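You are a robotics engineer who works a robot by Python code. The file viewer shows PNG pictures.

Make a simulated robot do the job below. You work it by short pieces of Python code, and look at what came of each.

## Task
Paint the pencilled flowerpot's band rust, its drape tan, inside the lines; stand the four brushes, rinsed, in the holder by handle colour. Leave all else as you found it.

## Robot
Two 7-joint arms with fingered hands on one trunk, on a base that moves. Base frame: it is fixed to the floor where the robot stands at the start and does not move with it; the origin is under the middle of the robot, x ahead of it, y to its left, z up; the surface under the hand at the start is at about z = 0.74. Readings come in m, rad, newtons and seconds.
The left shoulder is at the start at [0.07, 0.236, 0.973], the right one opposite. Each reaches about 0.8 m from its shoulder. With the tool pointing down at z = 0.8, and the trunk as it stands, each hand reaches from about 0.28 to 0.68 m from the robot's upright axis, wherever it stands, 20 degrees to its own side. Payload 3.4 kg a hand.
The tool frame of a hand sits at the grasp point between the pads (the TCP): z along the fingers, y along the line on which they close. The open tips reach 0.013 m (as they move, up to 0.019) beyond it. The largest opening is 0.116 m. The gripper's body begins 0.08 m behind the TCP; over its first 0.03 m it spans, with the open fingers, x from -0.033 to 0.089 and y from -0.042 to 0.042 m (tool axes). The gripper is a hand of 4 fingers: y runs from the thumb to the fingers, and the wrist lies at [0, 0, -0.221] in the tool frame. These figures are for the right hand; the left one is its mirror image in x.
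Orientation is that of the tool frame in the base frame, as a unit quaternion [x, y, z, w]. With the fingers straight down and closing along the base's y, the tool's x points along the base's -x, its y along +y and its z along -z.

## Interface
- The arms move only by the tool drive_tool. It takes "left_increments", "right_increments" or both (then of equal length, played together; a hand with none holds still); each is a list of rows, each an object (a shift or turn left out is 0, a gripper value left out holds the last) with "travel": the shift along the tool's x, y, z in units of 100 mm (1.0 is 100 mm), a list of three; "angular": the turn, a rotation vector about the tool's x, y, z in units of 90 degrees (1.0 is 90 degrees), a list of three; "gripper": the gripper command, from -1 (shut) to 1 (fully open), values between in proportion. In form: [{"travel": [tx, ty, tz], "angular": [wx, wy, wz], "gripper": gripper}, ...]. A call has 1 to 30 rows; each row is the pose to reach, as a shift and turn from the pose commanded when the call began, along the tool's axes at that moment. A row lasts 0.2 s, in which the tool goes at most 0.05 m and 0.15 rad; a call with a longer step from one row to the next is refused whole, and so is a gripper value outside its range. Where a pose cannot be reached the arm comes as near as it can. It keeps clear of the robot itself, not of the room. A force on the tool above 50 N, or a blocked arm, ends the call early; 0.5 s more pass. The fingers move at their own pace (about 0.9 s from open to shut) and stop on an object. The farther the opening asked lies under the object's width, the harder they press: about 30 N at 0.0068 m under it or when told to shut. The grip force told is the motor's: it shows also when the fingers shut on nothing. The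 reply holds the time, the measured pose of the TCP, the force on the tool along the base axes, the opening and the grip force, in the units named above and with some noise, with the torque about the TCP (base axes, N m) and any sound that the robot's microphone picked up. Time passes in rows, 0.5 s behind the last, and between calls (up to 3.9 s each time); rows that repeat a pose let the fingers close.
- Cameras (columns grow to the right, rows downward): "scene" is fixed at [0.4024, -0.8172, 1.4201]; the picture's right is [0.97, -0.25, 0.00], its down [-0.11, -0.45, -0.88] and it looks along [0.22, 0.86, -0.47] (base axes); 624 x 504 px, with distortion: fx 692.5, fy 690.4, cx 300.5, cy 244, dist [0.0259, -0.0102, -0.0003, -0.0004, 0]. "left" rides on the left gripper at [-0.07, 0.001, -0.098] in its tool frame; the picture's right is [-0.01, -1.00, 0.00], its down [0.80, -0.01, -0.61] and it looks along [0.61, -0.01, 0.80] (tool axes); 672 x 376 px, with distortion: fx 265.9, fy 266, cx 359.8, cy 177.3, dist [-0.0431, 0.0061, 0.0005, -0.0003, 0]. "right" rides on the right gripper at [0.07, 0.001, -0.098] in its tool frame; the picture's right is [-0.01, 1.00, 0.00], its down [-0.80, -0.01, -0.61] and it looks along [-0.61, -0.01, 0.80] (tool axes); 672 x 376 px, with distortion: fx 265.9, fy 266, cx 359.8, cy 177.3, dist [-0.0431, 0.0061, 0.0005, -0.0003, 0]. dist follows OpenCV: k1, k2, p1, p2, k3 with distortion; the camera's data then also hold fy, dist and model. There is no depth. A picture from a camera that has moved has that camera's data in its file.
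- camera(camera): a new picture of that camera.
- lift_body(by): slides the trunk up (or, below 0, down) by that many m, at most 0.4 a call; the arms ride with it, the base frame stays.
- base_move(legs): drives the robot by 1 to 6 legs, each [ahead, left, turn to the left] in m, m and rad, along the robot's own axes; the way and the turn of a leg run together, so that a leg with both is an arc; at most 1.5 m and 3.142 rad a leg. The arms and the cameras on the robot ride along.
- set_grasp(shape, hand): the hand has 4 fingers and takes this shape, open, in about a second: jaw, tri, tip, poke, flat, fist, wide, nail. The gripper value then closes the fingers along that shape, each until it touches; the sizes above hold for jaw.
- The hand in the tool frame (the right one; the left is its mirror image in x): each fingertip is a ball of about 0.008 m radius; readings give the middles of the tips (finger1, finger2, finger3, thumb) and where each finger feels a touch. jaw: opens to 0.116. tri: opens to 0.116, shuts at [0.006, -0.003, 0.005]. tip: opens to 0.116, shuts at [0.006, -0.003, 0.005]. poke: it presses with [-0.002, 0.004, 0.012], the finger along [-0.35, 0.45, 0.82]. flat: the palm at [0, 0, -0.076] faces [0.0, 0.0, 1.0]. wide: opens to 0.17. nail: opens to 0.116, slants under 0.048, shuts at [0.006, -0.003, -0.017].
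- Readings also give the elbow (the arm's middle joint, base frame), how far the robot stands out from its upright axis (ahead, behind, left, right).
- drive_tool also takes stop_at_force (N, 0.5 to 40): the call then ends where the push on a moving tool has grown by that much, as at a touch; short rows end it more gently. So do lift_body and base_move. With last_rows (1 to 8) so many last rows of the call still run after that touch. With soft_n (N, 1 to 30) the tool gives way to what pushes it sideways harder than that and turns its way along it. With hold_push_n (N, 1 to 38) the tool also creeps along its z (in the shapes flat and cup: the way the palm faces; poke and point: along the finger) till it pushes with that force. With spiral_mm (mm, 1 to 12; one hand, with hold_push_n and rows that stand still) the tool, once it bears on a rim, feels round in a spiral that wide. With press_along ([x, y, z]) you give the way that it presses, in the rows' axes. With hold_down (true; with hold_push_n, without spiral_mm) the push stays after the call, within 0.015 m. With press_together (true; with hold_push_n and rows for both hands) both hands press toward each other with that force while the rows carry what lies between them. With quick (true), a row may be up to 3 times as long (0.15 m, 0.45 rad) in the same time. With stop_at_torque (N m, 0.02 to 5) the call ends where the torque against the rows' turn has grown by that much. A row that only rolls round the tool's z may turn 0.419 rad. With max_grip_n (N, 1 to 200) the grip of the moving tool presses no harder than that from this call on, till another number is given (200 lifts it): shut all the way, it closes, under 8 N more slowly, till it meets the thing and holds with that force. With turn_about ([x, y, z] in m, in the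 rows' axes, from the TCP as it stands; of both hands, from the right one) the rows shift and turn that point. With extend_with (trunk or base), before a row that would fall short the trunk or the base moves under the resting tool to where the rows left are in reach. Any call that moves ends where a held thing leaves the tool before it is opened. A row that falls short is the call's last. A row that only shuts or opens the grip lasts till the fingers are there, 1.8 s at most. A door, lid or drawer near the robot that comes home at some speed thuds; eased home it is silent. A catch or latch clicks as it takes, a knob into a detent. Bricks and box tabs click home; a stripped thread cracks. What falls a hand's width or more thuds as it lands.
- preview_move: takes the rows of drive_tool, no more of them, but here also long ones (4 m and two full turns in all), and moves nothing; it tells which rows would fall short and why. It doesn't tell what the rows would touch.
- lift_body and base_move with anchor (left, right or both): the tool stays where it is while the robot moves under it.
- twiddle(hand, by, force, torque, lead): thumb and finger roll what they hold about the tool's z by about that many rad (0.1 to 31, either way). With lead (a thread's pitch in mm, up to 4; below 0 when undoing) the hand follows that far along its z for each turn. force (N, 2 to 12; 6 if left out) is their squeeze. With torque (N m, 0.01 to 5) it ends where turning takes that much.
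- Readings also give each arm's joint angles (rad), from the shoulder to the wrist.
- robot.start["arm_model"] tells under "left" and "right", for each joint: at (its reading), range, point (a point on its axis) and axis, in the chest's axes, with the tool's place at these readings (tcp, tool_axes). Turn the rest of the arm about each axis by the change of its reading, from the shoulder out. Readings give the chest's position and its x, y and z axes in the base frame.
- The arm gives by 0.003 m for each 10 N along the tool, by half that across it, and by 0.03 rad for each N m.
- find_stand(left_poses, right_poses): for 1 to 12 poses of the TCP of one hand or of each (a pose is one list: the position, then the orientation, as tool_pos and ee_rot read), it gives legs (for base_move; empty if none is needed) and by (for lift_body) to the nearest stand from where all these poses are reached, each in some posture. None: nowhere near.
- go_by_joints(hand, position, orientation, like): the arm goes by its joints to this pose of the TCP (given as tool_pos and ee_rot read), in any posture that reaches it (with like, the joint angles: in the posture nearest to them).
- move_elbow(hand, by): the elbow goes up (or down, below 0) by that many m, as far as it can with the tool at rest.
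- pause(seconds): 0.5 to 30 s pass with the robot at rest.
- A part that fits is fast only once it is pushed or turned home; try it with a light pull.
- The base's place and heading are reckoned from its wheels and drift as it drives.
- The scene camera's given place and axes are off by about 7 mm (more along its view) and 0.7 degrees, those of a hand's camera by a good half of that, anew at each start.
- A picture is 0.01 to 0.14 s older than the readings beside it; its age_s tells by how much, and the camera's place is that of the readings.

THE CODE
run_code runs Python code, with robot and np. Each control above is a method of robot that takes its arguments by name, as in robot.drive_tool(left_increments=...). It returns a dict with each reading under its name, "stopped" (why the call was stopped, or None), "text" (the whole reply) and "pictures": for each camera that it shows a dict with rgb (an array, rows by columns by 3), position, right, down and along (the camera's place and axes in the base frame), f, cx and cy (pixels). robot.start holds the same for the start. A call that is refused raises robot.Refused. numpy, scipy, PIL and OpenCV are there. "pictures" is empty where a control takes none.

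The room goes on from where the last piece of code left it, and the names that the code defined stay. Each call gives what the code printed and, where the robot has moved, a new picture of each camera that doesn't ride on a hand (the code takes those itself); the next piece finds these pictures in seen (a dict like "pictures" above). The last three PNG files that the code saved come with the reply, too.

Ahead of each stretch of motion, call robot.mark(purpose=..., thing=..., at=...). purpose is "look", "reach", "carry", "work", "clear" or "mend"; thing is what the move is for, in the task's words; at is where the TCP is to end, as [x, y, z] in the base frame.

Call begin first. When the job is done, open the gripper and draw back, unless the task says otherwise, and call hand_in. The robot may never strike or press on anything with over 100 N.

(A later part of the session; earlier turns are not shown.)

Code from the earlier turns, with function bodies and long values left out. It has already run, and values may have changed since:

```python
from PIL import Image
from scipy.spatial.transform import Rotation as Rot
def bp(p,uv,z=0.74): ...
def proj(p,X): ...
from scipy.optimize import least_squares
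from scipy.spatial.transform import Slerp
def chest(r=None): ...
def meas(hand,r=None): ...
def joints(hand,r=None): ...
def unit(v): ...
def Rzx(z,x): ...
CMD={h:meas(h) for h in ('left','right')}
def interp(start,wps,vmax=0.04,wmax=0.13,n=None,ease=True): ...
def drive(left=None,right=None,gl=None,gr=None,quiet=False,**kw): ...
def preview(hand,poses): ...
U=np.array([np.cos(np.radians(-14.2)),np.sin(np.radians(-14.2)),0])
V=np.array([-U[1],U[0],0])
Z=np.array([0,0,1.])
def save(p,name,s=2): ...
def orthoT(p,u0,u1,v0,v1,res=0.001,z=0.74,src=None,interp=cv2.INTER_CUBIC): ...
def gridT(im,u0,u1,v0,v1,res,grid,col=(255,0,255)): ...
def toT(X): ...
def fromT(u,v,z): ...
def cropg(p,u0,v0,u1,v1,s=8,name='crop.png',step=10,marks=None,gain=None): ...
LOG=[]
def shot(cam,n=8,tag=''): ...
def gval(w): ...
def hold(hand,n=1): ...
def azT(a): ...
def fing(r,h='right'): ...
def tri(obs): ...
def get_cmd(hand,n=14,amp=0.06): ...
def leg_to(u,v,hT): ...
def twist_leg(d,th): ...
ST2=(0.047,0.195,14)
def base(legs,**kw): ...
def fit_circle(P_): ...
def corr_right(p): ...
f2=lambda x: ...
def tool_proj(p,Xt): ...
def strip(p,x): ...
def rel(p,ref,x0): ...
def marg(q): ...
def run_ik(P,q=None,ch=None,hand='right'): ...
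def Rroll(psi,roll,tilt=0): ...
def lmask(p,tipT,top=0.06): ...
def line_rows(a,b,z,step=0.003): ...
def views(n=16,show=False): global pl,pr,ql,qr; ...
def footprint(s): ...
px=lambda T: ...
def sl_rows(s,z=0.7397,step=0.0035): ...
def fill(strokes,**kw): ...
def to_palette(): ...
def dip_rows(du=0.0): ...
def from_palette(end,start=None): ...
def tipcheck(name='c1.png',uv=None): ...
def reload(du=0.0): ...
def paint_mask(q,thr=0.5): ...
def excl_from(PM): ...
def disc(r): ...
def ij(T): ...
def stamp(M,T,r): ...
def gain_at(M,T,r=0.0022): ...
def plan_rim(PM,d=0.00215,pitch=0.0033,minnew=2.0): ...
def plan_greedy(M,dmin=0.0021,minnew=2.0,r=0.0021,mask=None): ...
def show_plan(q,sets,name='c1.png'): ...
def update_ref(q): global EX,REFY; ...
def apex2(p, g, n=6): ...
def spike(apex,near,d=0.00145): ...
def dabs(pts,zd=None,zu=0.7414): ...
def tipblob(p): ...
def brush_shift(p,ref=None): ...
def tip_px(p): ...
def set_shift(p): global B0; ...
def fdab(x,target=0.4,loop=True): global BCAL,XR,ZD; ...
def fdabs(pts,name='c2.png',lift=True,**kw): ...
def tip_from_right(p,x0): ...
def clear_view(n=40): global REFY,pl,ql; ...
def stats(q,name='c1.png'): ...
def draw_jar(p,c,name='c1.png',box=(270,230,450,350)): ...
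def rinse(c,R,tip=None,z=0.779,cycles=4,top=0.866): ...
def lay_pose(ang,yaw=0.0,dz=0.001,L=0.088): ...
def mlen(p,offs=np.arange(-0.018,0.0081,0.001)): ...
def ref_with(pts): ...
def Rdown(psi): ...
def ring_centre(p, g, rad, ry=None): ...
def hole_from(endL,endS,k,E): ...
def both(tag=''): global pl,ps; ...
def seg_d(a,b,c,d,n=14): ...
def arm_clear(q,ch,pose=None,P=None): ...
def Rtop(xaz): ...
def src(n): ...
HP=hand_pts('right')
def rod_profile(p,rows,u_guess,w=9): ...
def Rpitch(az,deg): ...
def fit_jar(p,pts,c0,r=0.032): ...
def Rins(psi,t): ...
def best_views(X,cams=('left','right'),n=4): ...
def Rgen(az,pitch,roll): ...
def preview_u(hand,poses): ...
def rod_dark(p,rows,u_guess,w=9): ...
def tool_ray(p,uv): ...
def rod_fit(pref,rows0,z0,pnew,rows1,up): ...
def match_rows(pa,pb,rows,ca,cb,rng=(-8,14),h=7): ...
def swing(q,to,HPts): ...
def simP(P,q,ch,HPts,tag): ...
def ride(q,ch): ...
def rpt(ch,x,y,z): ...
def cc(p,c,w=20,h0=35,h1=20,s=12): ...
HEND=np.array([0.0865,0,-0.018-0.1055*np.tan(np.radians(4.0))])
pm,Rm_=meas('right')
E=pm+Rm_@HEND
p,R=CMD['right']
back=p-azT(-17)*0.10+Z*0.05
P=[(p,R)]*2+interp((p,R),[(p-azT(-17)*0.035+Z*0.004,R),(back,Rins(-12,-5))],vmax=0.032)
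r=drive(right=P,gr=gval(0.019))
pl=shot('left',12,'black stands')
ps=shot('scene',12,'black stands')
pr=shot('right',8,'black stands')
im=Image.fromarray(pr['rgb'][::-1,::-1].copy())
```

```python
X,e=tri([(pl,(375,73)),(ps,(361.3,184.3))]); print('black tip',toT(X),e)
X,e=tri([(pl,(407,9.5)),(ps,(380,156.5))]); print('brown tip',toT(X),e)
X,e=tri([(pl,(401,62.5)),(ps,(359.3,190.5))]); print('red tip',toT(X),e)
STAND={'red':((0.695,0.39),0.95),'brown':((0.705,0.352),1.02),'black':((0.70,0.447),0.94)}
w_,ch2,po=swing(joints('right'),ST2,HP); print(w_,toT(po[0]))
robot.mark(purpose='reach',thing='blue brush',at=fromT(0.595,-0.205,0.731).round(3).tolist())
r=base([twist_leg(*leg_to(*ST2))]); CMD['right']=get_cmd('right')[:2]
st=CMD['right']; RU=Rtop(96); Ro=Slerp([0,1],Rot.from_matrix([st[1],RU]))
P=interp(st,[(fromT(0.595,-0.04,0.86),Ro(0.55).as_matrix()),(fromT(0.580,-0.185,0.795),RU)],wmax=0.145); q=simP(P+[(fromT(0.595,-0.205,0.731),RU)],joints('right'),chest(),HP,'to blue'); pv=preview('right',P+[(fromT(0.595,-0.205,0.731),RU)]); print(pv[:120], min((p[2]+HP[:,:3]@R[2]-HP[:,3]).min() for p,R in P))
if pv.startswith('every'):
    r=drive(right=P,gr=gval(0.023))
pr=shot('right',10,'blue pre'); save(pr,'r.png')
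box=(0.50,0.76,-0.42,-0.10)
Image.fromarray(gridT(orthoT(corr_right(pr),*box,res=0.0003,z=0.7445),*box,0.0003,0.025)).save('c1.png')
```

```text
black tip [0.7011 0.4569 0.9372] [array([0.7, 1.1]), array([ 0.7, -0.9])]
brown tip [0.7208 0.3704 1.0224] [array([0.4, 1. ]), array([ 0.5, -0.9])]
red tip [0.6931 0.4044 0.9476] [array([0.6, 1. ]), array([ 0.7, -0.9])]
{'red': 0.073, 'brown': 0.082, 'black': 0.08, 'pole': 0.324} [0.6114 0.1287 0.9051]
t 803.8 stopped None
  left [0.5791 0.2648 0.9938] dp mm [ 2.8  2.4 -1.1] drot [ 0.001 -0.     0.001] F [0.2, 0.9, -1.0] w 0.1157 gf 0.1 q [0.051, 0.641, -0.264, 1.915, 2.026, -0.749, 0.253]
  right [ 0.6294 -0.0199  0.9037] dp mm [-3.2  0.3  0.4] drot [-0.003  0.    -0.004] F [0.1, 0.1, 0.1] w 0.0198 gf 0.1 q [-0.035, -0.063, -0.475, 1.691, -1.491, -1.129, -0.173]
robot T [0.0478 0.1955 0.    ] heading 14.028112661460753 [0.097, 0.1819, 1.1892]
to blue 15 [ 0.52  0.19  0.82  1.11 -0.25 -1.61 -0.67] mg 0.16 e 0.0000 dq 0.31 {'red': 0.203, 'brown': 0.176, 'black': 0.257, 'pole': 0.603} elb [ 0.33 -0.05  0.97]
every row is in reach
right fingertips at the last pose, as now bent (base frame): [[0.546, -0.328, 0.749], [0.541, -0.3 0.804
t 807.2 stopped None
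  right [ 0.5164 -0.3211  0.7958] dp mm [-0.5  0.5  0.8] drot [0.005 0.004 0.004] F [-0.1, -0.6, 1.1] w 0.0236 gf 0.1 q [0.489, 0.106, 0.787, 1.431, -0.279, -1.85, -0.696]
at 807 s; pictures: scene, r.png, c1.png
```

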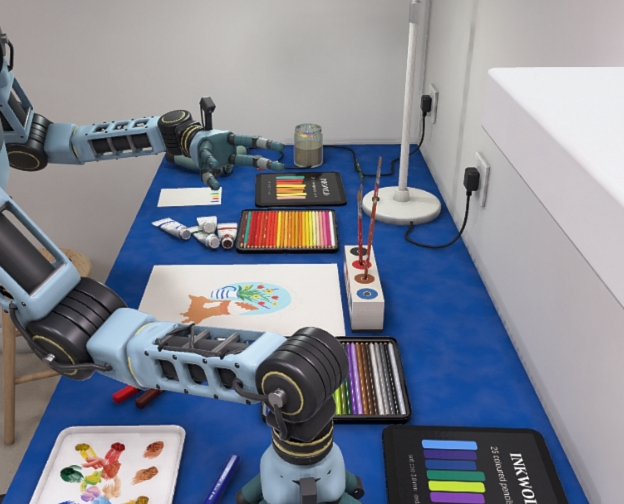

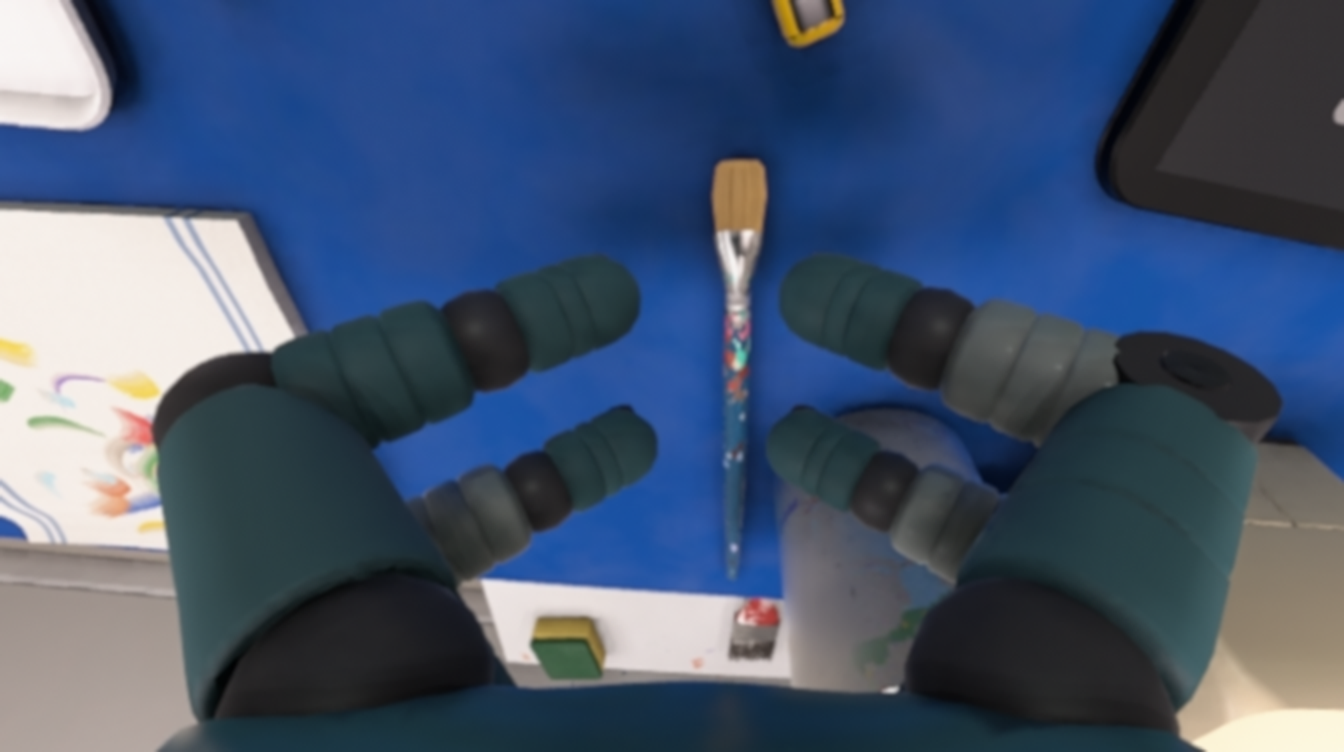

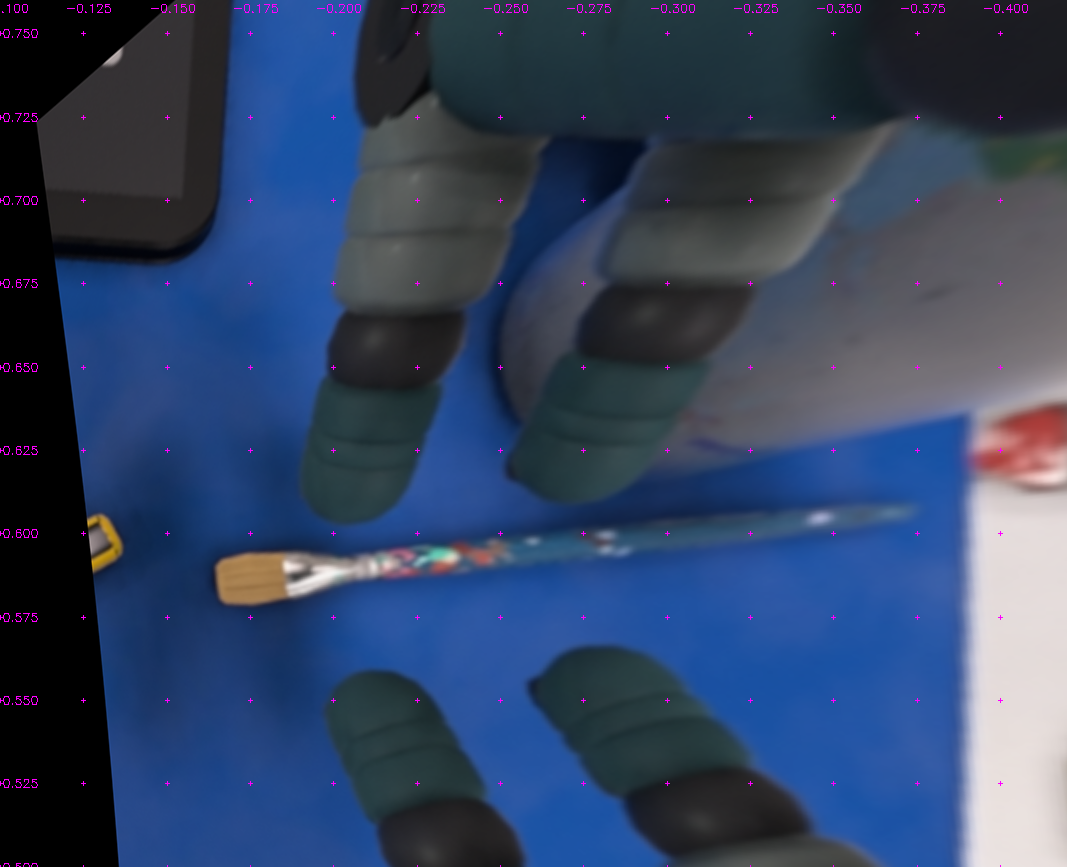

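```python
pc=corr_right(pr); tU=toT(bp(pc,(369.6,79),0.7435)); eU=toT(bp(pc,(365.8,289.5),0.7435)); mU=toT(bp(pc,(368.2,150),0.7445)); print(tU,mU,eU,np.linalg.norm(tU-eU))
dU=unit((eU-tU)[:2]); uaz=float(np.degrees(np.arctan2(dU[1],dU[0]))); RU=Rtop(uaz+180); gU=tU[:2]+dU*0.047; print(uaz,gU)
robot.mark(purpose='reach',thing='blue brush',at=fromT(*gU,0.731).round(3).tolist())
P=interp(CMD['right'],[(fromT(*(gU-dU*0.008+np.array([-0.003,0])),0.77),RU),(fromT(*gU,0.742),RU)],vmax=0.02)
r=drive(right=P,gr=gval(0.021),stop_at_force=2.5)
pr=shot('right',10,'blue hover'); save(pr,'r.png')
```

```text
[ 0.5855 -0.165   0.7435] [ 0.5899 -0.2093  0.7445] [ 0.6075 -0.3763  0.7435] 0.21237981413702758
-84.0433039350047 [ 0.5903 -0.2118]
t 810.9 stopped None
  right [ 0.5196 -0.3495  0.7431] dp mm [-0.7  0.6  1.1] drot [0.002 0.001 0.004] F [-0.6, 0.2, 0.8] w 0.0211 gf 0.2 q [0.503, 0.19, 0.82, 1.178, -0.243, -1.658, -0.695]
at 811 s; pictures: scene, r.png
```

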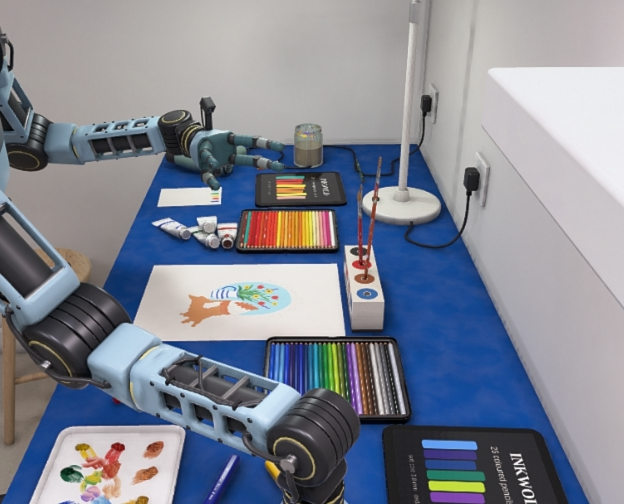

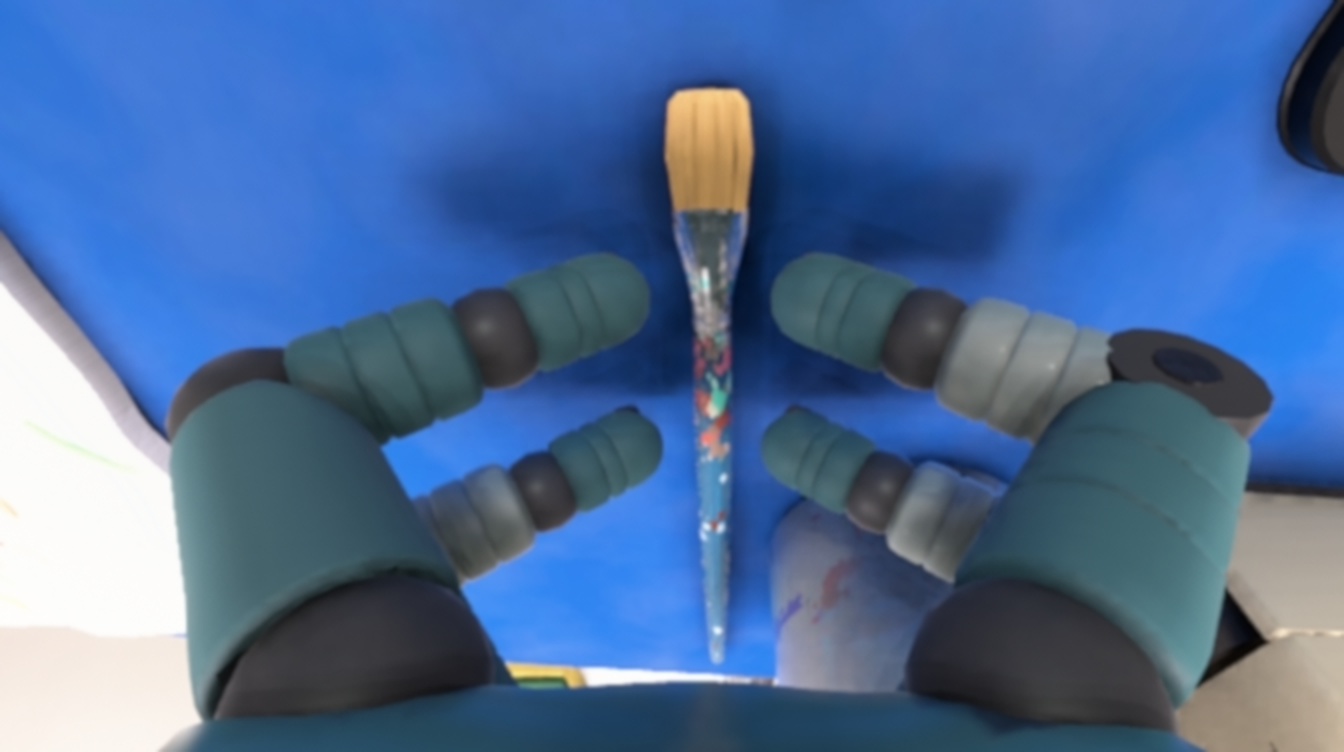

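```python
p,R=CMD['right']; gU=gU+dU*0.003; p2=fromT(*gU,0.7320)
r=drive(right=[((p+p2)/2,RU),(p2,RU)],quiet=True)
r=drive(right=[(p2,RU)]*3,hold_push_n=3); fing(r)
r=drive(right=hold('right',7),gr=-1,hold_push_n=3,max_grip_n=6); fing(r)
pr0=shot('right',8,'blue shut')
robot.mark(purpose='carry',thing='blue brush',at=fromT(0.50,-0.15,0.74).round(3).tolist())
p,R=CMD['right']
r=drive(right=[(p+Z*0.006,RU),(p+Z*0.013+fromT(-0.002,0.001,0),RU),(p+Z*0.020+fromT(-0.005,0.003,0),RU)],gr=-1); fing(r)
pr=shot('right',8,'blue lift'); 
Image.fromarray(np.hstack([cropg(x,290,30,420,350,s=3,name='a.png',step=0) for x in (pr0,pr)])).save('c1.png')
```

```text
t 812.7 stopped None
  right [ 0.5196 -0.3528  0.731 ] dp mm [-0.3  0.3 -1. ] drot [ 0.003 -0.     0.004] F [-1.6, -0.6, 3.3] w 0.0211 gf 0.0 q [0.504, 0.206, 0.826, 1.124, -0.236, -1.616, -0.693]
  w 0.0211 gf 0.0 meanF [0.35, 0.11, 0.64] 
  tips [[0.0189, 0.0184, -0.0183], [-0.0197, 0.0179, -0.0188], [-0.0191, -0.0178, -0.0184], [0.0188, -0.0175, -0.0169]] 
  touch [[0.0184, 0.0164, -0.0082], [-0.0187, 0.0162, -0.0075], None, [0.0168, -0.0157, -0.0076]]
t 814.2 stopped None
  right [ 0.5196 -0.3527  0.7306] dp mm [ 0.   0.1 -0.4] drot [0. 0. 0.] F [0.4, -0.3, 3.6] w 0.0051 gf 5.6 q [0.504, 0.206, 0.826, 1.122, -0.234, -1.614, -0.693]
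  w 0.0051 gf 5.6 meanF [-0.2, -0.15, 3.0] 
  tips [[0.019, 0.0093, -0.019], [-0.0184, 0.0099, -0.0188], [-0.0193, -0.0103, -0.0183], [0.0187, -0.0091, -0.0177]] 
  touch [[0.0191, 0.0059, -0.0138], [-0.0193, 0.0043, -0.0153], [-0.0191, -0.0042, -0.0152], [0.0197, -0.0049, -0.0139]]
t 815.3 stopped None
  right [ 0.515  -0.3489  0.7503] dp mm [-0.5 -0.3 -0.3] drot [ 0.003  0.003 -0.003] F [-0.4, -1.0, 0.0] w 0.0022 gf 5.7 q [0.487, 0.182, 0.822, 1.227, -0.237, -1.689, -0.695]
  w 0.0022 gf 5.7 meanF None 
  tips [[0.019, 0.0092, -0.0182], [-0.0199, 0.0072, -0.0187], [-0.0191, -0.007, -0.02], [0.0197, -0.0076, -0.0179]] 
  touch [[0.0202, 0.0061, -0.011], None, None, [0.0201, -0.0045, -0.0117]]
at 815 s; pictures: scene, a.png, c1.png
```

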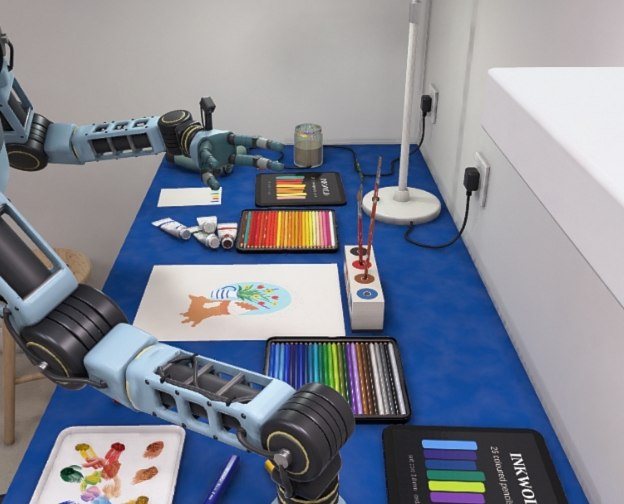

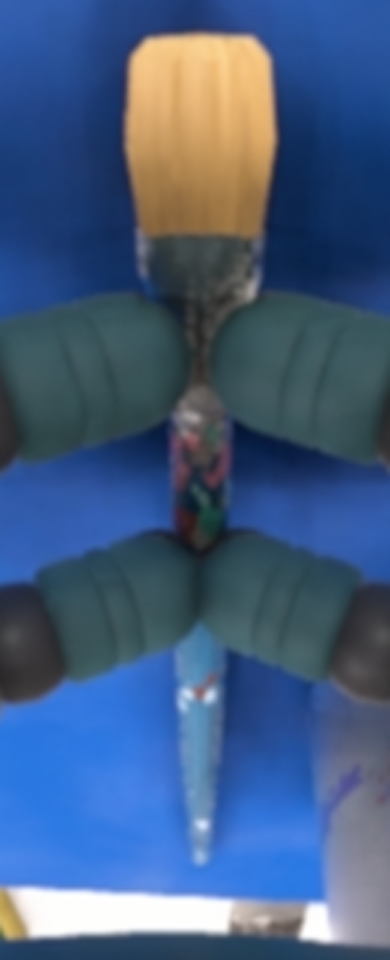

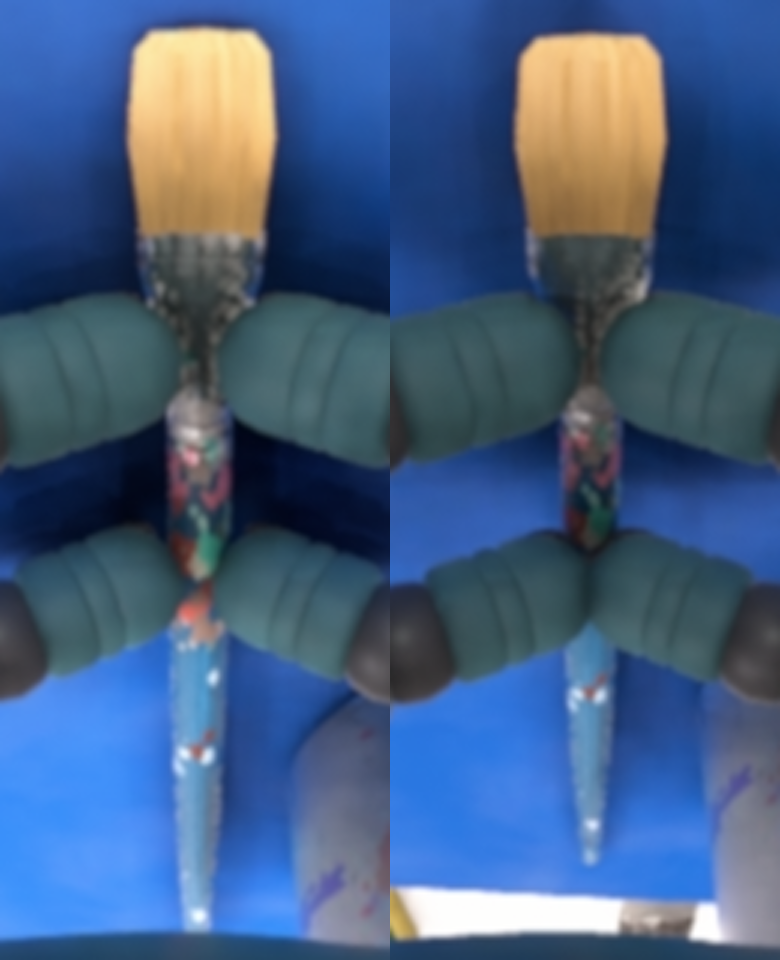

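```python
def trail(P0,az0,wps,L=0.18,z=0.7515,ds=0.018):
    Pp=np.array(P0,float); E=Pp-L*np.array([np.cos(np.radians(az0)),np.sin(np.radians(az0))]); out=[]
    pts=[Pp]+[np.array(w) for w in wps]; s=np.r_[0,np.cumsum([np.linalg.norm(b-a) for a,b in zip(pts,pts[1:])])]; n=int(np.ceil(s[-1]/ds))+1
    w=np.ones(n); w[0]=w[-1]=0.5; ss=np.cumsum(w)/w.sum()*s[-1]; A=np.array(pts); last=0
    for t in ss:
        for tt in np.linspace(last,t,12)[1:]:
            Pp=np.array([np.interp(tt,s,A[:,k]) for k in (0,1)]); h=unit(Pp-E); E=Pp-L*h
        last=t; az=np.degrees(np.arctan2(h[1],h[0])); out.append((fromT(*(Pp-0.019*h),z),Rtop(az)))
    return out,E,az
p,R=CMD['right']; P0=toT(p+R@np.array([0.019,0,0]))[:2]
P,E_,az_=trail(P0,uaz+180,[(0.568,-0.155),(0.545,-0.125),(0.51,-0.113),(0.465,-0.109)]); print(P0,len(P),E_,az_,run_ik(P))
r=drive(right=P,gr=-1); fing(r)
pr=shot('right',8,'blue dragged'); save(pr,'r.png')
```

```text
[ 0.5833 -0.1926] 10 [ 0.5692 -0.2558] 125.37588703222447 (array([ 0.0578, -0.1086,  0.6739,  1.8765, -0.1272, -1.8511, -1.0806]), 0.16, np.float64(0.0), np.float64(0.08))
t 817.8 stopped None
  right [ 0.4313 -0.2366  0.7499] dp mm [ 0.4  0.9 -1.6] drot [-0.002 -0.003 -0.004] F [-0.7, 0.6, -0.4] w 0.0018 gf 5.7 q [0.054, -0.117, 0.682, 1.88, -0.129, -1.843, -1.086]
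  w 0.0018 gf 5.7 meanF None 
  tips [[0.019, 0.0092, -0.0182], [-0.0197, 0.0072, -0.0202], [-0.0191, -0.007, -0.02], [0.0197, -0.0076, -0.0179]] 
  touch [[0.0187, 0.0063, -0.0111], None, None, [0.0189, -0.0041, -0.0104]]
at 818 s; pictures: scene, r.png
```

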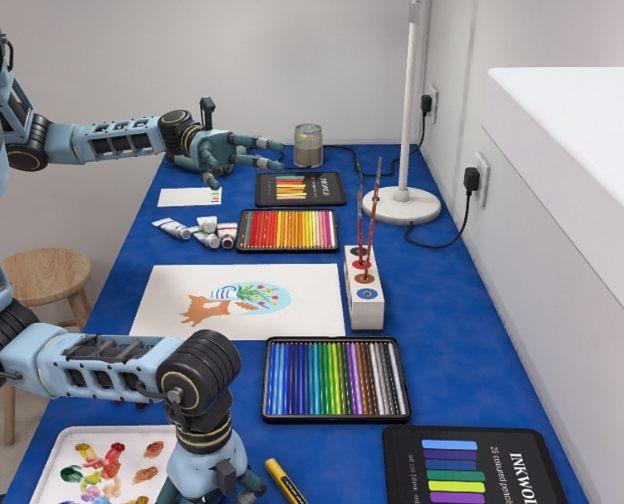

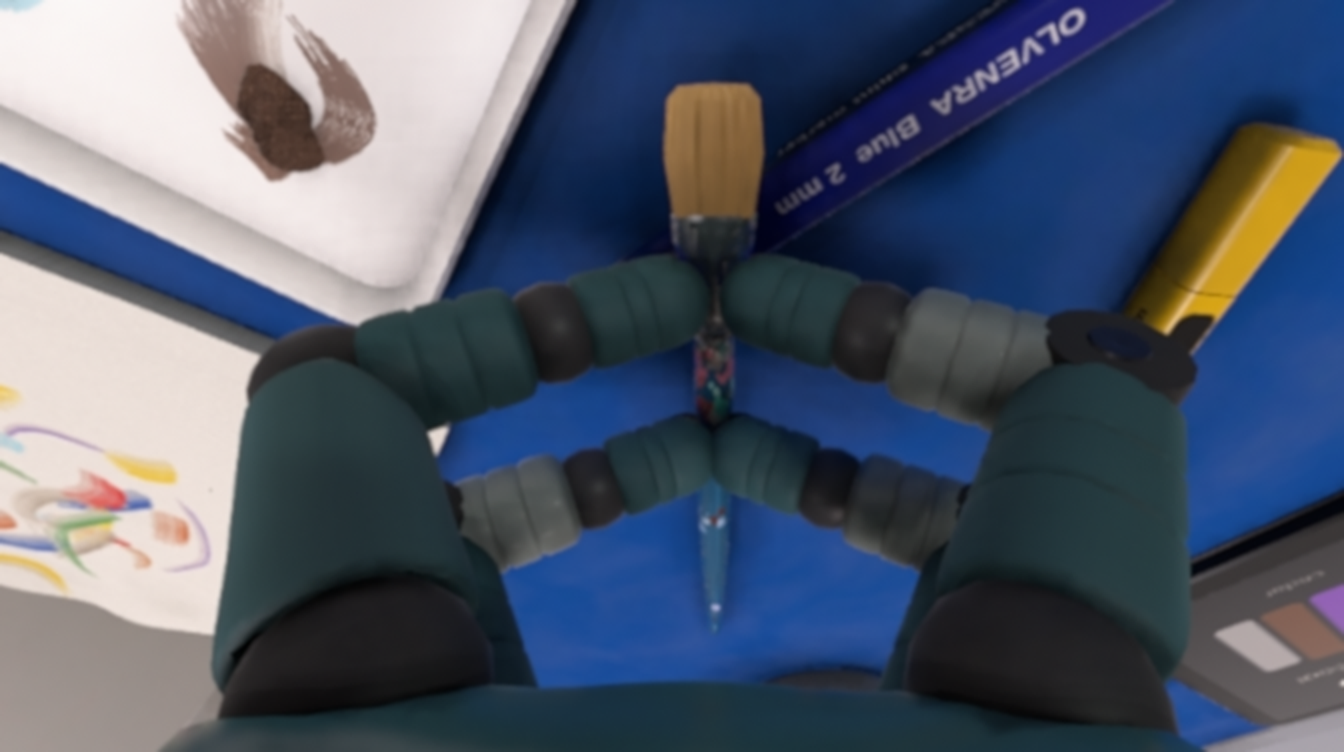

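```python
p,R=CMD['right']; p1=p-Z*0.005
r=drive(right=[(p-Z*0.003,R),(p1,R)],gr=-1); fing(r)
robot.mark(purpose='reach',thing='blue brush',at=fromT(0.511,-0.173,0.733).round(3).tolist())
r=drive(right=[(p1,R)]*2+[(p1+Z*0.006,R)],gr=gval(0.022)); fing(r)
prA=shot('right',12,'blue propped'); save(prA,'r.png')
```

```text
t 818.6 stopped None
  right [ 0.4318 -0.2362  0.746 ] dp mm [ 0.9  1.3 -0.5] drot [-0.002  0.001 -0.004] F [1.0, -0.9, 3.7] w 0.0018 gf 5.9 q [0.052, -0.117, 0.682, 1.871, -0.129, -1.833, -1.084]
  w 0.0018 gf 5.9 meanF None 
  tips [[0.019, 0.0092, -0.0182], [-0.0197, 0.0072, -0.0202], [-0.0191, -0.007, -0.02], [0.0197, -0.0076, -0.0179]] 
  touch [[0.0201, 0.0061, -0.0113], [-0.0156, 0.0016, -0.0148], None, [0.0188, -0.0042, -0.0119]]
t 820.3 stopped None
  right [ 0.4309 -0.2369  0.7514] dp mm [-0.   0.6 -1.1] drot [-0.002  0.001 -0.005] F [-0.4, 0.6, -1.0] w 0.0223 gf 0.0 q [0.054, -0.117, 0.682, 1.885, -0.129, -1.848, -1.084]
  w 0.0223 gf 0.0 meanF None 
  tips [[0.019, 0.0184, -0.0167], [-0.0187, 0.0192, -0.0167], [-0.0199, -0.0191, -0.0175], [0.0187, -0.0194, -0.0171]] 
  touch None
at 820 s; pictures: scene, r.png
```

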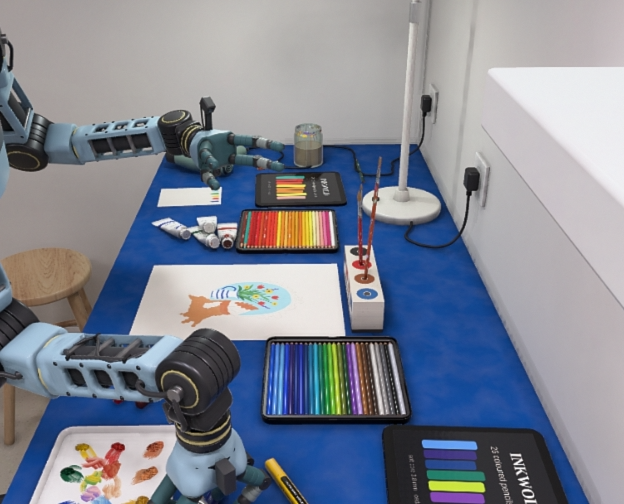

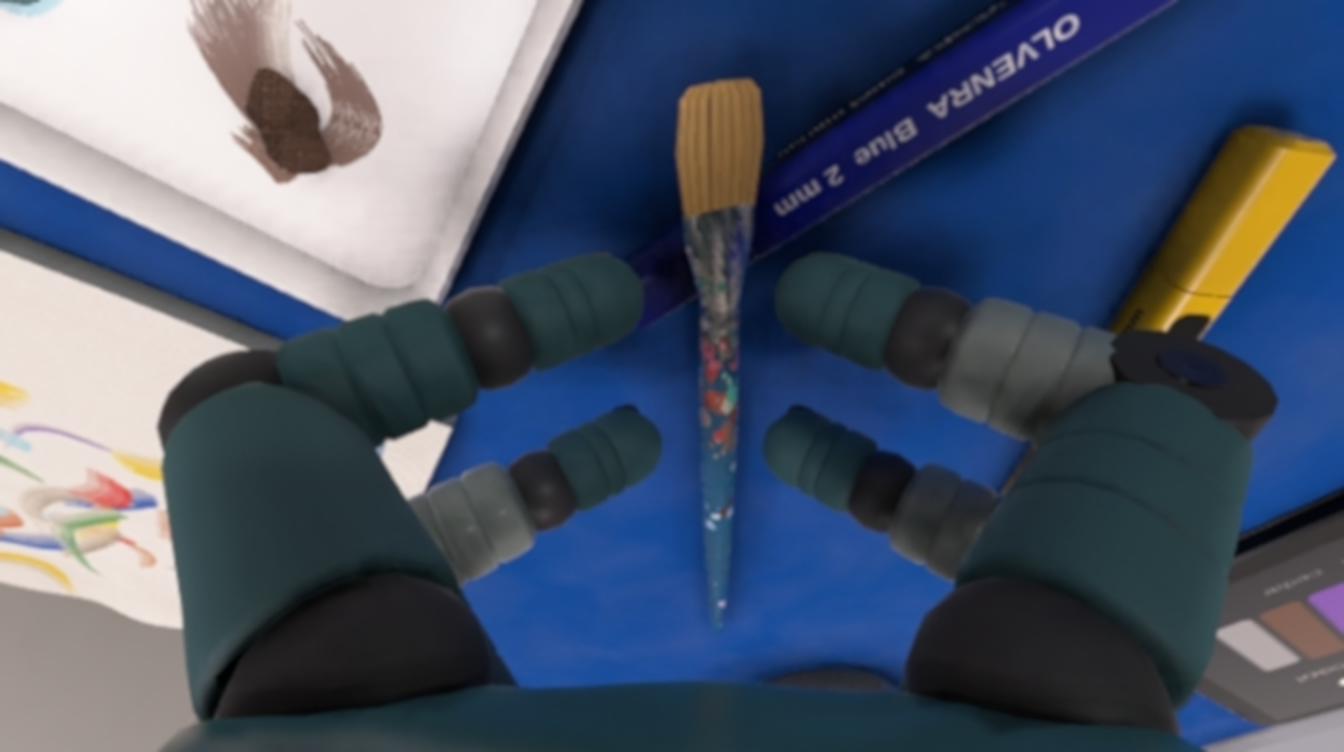

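```python
ph_=[p_ for p_ in LOG if p_['tag']=='blue hover'][-1]
Image.fromarray(np.hstack([cropg(x,335,30,385,190,s=6,name='a.png',step=10) for x in (ph_,prA)]+[cropg(x,335,180,385,340,s=6,name='a.png',step=10) for x in (ph_,prA)])).save('c1.png')
```

```text
at 820 s; pictures: a.png, c1.png
```

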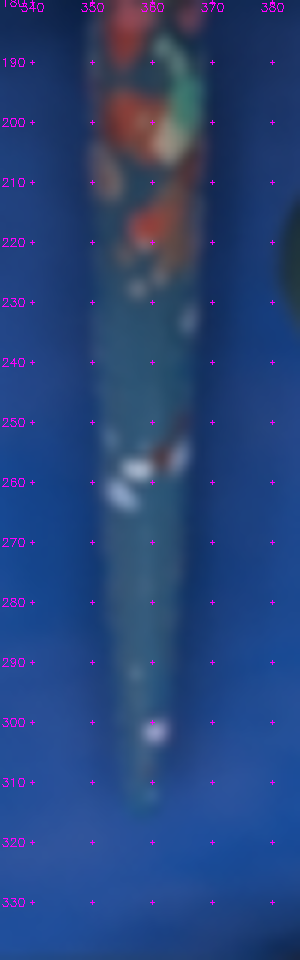

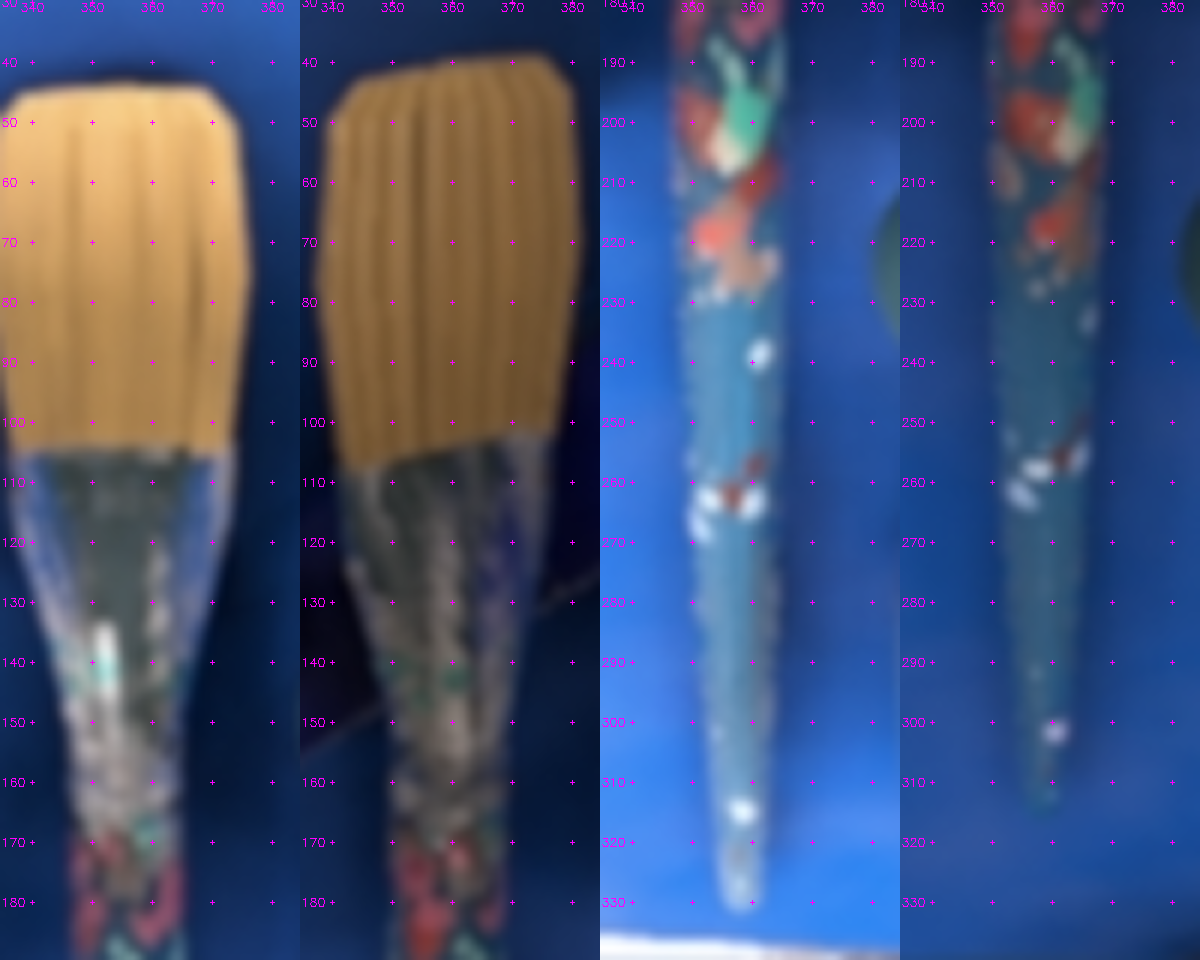

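```python
pmh,Rh=meas('right',ph_['read']); z0=float((Rh.T@(np.array([pmh[0],pmh[1],0.7443])-pmh))[2]); print(z0,Rh[2])
upB=np.array([0.001,0.002,0.004,0.004,0.003,0.001])
v,xsB=rod_fit(ph_,[43.5,104.2,218.7,262.6,314.8,331.5],z0,prA,[40.0,104.7,217.3,257.8,301.6,315.5],upB)
pm,Rm_=meas('right',prA['read']); xt=xsB[0]+v[0]
o,D=tool_ray(prA,[(359.5,104.7),(358.3,315)]); ya=[(o+D[i]*((v[1]+v[2]*x-o[2])/D[i,2]))[1] for i,x in enumerate((xsB[1]+v[0],xsB[-1]+v[0]))]
def blue_pt(L):
    x=xt-L; y=np.interp(x,[xsB[-1]+v[0],xsB[1]+v[0]],[ya[1],ya[0]]); return pm+Rm_@np.array([x,y,v[1]+v[2]*x])
for L in (0,0.031,0.088,0.107,0.126,0.212): print(L,toT(blue_pt(L)))
LG=0.107; ax=unit(blue_pt(0.2)-blue_pt(0.03)); RG=Rzx(-Z-ax*(-Z@ax),ax); gp=blue_pt(LG)+RG@np.array([0,0,0.018]); gaz=np.degrees(np.arctan2(ax@V,ax@U)); print(toT(gp),gaz,np.degrees(np.arcsin(ax[2])))
p,R=CMD['right']; az0=np.degrees(np.arctan2(R[:,0]@V,R[:,0]@U)); top=gp.copy(); top[2]=0.762
n=14; w=np.ones(n); w[0]=w[-1]=0.5; ss=np.cumsum(w)/w.sum(); P=[]
for s in ss:
    pp=p+(top-p)*s; pp[2]=min(0.764,p[2]+0.012*s/0.11) if s<0.8 else 0.764-0.012*(s-0.8)/0.2
    P.append((pp,Rtop(az0+(gaz+3-az0)*s)))
print(np.round([toT(x[0]) for x in P[::3]],3).tolist(),run_ik(P),preview('right',P)[:60])
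```

```text
-0.0011999976008684645 [ 0.0013 -0.0015 -1.    ]
xs [ 0.0492  0.0288 -0.0292 -0.0655 -0.1319 -0.1656] res [ 0.21 -0.31 -0.17  0.65 -0.28 -0.09] dx,z,slope [ 0.0026 -0.0047 -0.0998] sd [0.0001 0.0003 0.0025]
0 [ 0.4474 -0.0806  0.7612]
0.031 [ 0.4651 -0.1061  0.7582]
0.088 [ 0.4971 -0.1533  0.7525]
0.107 [ 0.5078 -0.169   0.7507]
0.126 [ 0.5184 -0.1847  0.7488]
0.212 [ 0.5668 -0.2559  0.7403]
[ 0.5068 -0.1675  0.7328] -55.827421640576496 -5.634773490057494
[[0.477, -0.126, 0.757], [0.484, -0.136, 0.764], [0.491, -0.146, 0.764], [0.498, -0.156, 0.764], [0.506, -0.166, 0.754]] (array([ 0.7037, -0.3022,  1.3322,  1.6861, -0.7522, -1.5868,  1.4647]), 0.09, np.float64(0.0), np.float64(0.22)) every row is in reach
right fingertips at the last pose, as
at 820 s; pictures: scene
```

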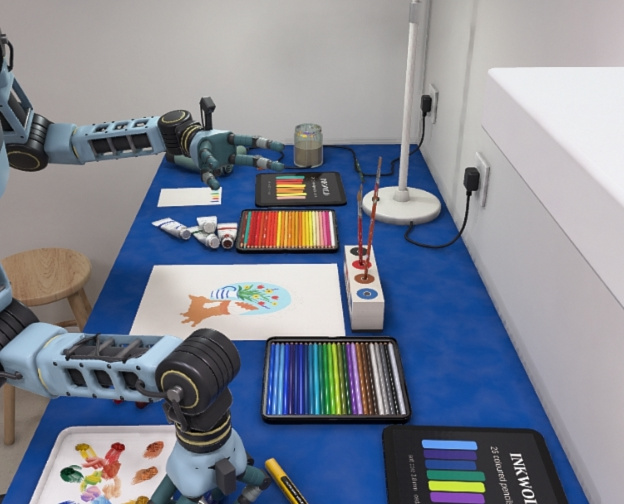

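```python
try: r=drive(right=P,gr=gval(0.022))
except robot.Refused as e:
    print('refused',str(e)[:200]); r=drive(right=P,gr=gval(0.022),quick=True)
pr=shot('right',12,'blue turned'); save(pr,'r.png')
pcs=corr_right(pr); print(np.round(proj(pcs,np.array([blue_pt(L) for L in (0,0.0204,0.078,0.115,0.16)])),1))
Image.fromarray(np.hstack([cropg(pr,330,0,390,170,s=6,name='a.png',step=10),cropg(pr,330,160,390,330,s=6,name='a.png',step=10)])).save('c1.png')
```

```text
refused row 2 steps farther than a row can; nothing moved
t 823.6 stopped None
  right [ 0.4501 -0.2854  0.751 ] dp mm [-0.1  1.3 -1. ] drot [-0.001  0.006 -0.007] F [0.1, -0.2, 0.6] w 0.0223 gf 0.1 q [0.614, -0.279, 1.237, 1.691, -0.67, -1.642, 1.531]
[[351.6 304. ]
 [351.7 284.2]
 [353.7 209.3]
 [355.7 138.7]
 [359.4  12.2]]
at 824 s; pictures: scene, r.png, a.png, c1.png
```

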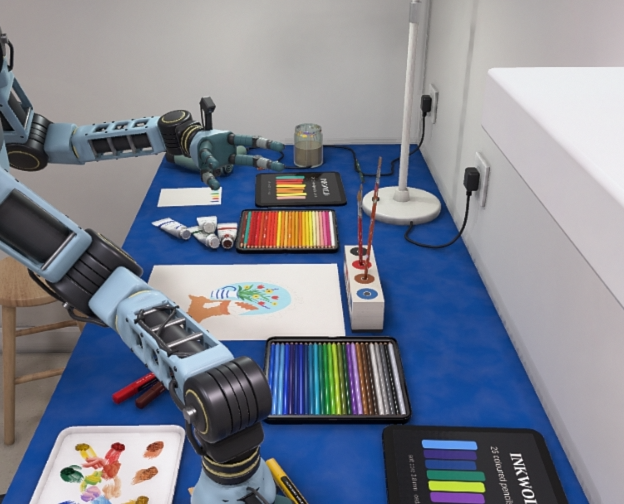

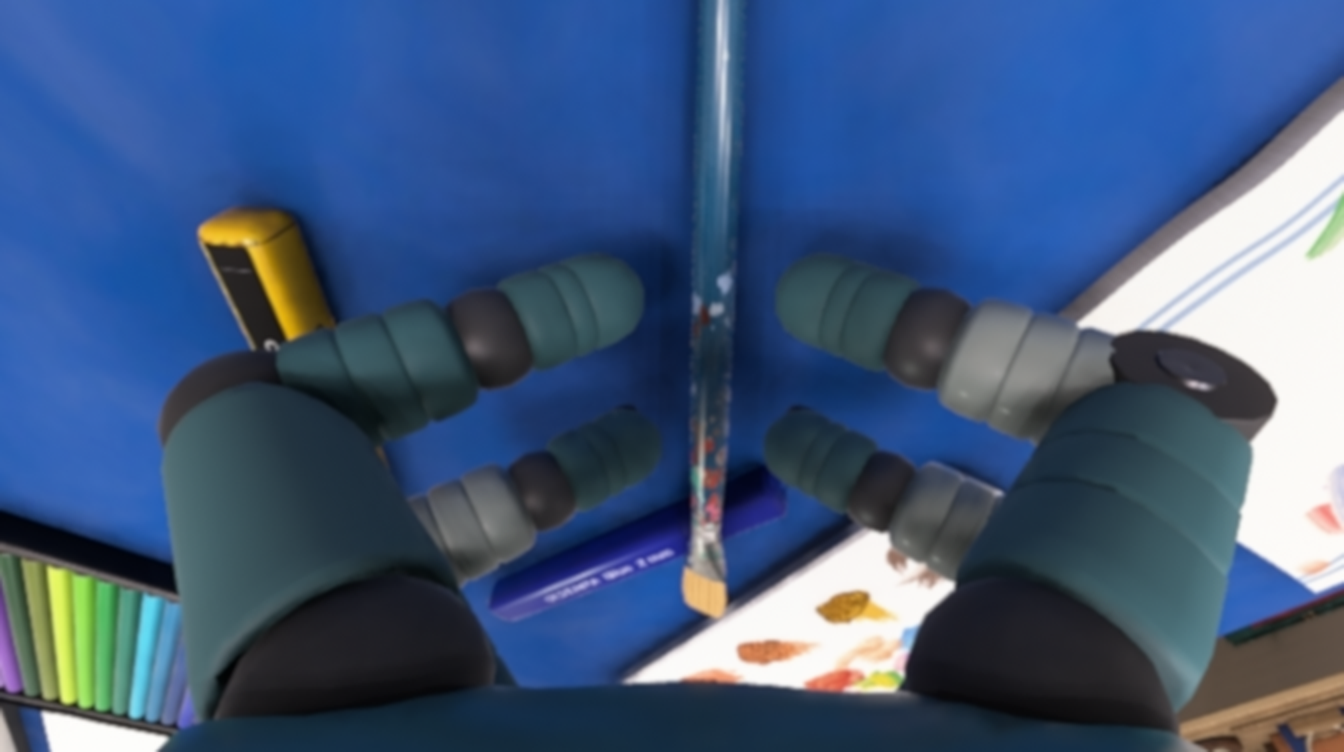

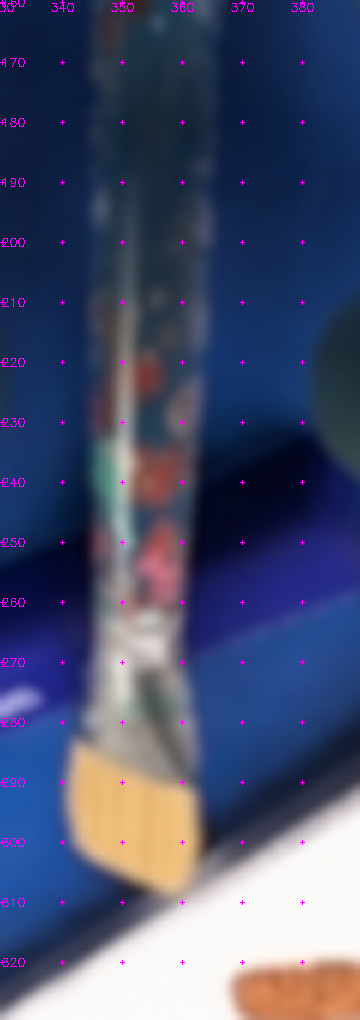

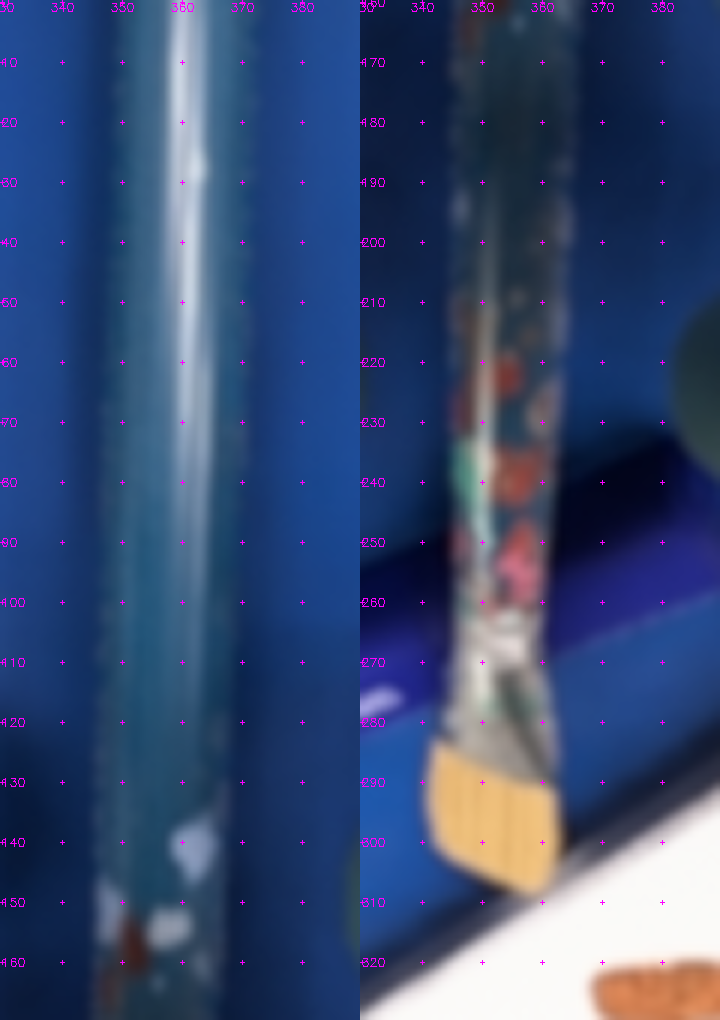

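```python
pA=corr_right(prA); pB=corr_right(pr)
for nm,a,b,up_,L in [('tip',(360,40.0),(351.5,306),0.001,0),('bnd',(359.5,104.7),(352,287.8),0.002,0.0204),('red',(359.3,217.3),(354,221.5),0.0046,0.0784),('white',(357.5,257.8),(357.8,154.3),0.0044,0.1147)]:
    X,e=tri([(pA,a),(pB,b)]); print(nm,toT(X-Z*up_),'model',toT(blue_pt(L)),e)
# single view with known spacing
Ls=xsB[0]-xsB[:4]; o1,D1=tool_ray(pr,[(354,r_) for r_ in (306,287.8,221.5,154.3)]); ang=np.arctan2(D1[:,0],D1[:,2]); upv=np.array([0.001,0.002,0.0046,0.0044])
f=lambda v_:(np.arctan2(v_[0]+Ls*0.995-o1[0],v_[1]+v_[2]*(v_[0]+Ls)-upv-o1[2])-ang)*266
s=least_squares(f,[-0.107,0,0.1]); print(s.x,np.round(s.fun,2),np.sqrt(np.diag(np.linalg.inv(s.jac.T@s.jac)))*0.3, 'z at x=0',toT(meas('right')[0]+meas('right')[1]@np.array([0,0,s.x[1]])))
```

```text
tip [ 0.4476 -0.0805  0.7615] model [ 0.4474 -0.0806  0.7612] [array([-0.6,  0. ]), array([-0.3, -0. ])]
bnd [ 0.4589 -0.0972  0.7594] model [ 0.4591 -0.0973  0.7592] [array([-0.4,  0. ]), array([-0.2, -0. ])]
red [ 0.4903 -0.1433  0.7551] model [ 0.4917 -0.1453  0.7535] [array([-0.5,  0. ]), array([-0.5, -0. ])]
white [ 0.5097 -0.1733  0.7522] model [ 0.5121 -0.1754  0.7499] [array([-0.3,  0. ]), array([-0.4, -0. ])]
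[-0.1071 -0.0008  0.0718] [ 0.42 -0.57  0.2  -0.06] [0.0009 0.0013 0.0083] z at x=0 [ 0.5064 -0.1663  0.7518]
at 824 s; pictures: none, as the robot has not moved
```

```python
RG=Rpitch(gaz,-4.7); a_=blue_pt(LG); a_[2]=0.7519; gp=a_+RG@np.array([0,0,0.018]); gp[2]+=0.0009
robot.mark(purpose='reach',thing='blue brush',at=gp.round(3).tolist())
r=drive(right=interp(CMD['right'],[(gp,RG)],n=3)+[(gp,RG)],gr=gval(0.017)); fing(r)
prB=pr; pr=shot('right',12,'blue open'); save(pr,'r.png')
Image.fromarray(np.hstack([cropg(pr,330,0,390,170,s=6,name='a.png',step=10),cropg(pr,330,160,390,330,s=6,name='a.png',step=10)])).save('c1.png')
```

```text
t 824.9 stopped None
  right [ 0.4507 -0.2867  0.7346] dp mm [ 0.4  0.3 -0.3] drot [-0.005  0.002 -0.001] F [0.2, 0.0, -0.2] w 0.0167 gf 0.1 q [0.637, -0.215, 1.278, 1.573, -0.67, -1.66, 1.58]
  w 0.0167 gf 0.1 meanF None 
  tips [[0.019, 0.0162, -0.0174], [-0.0182, 0.0169, -0.0174], [-0.0186, -0.0158, -0.0168], [0.0198, -0.0167, -0.017]] 
  touch None
at 825 s; pictures: scene, r.png, a.png, c1.png
```

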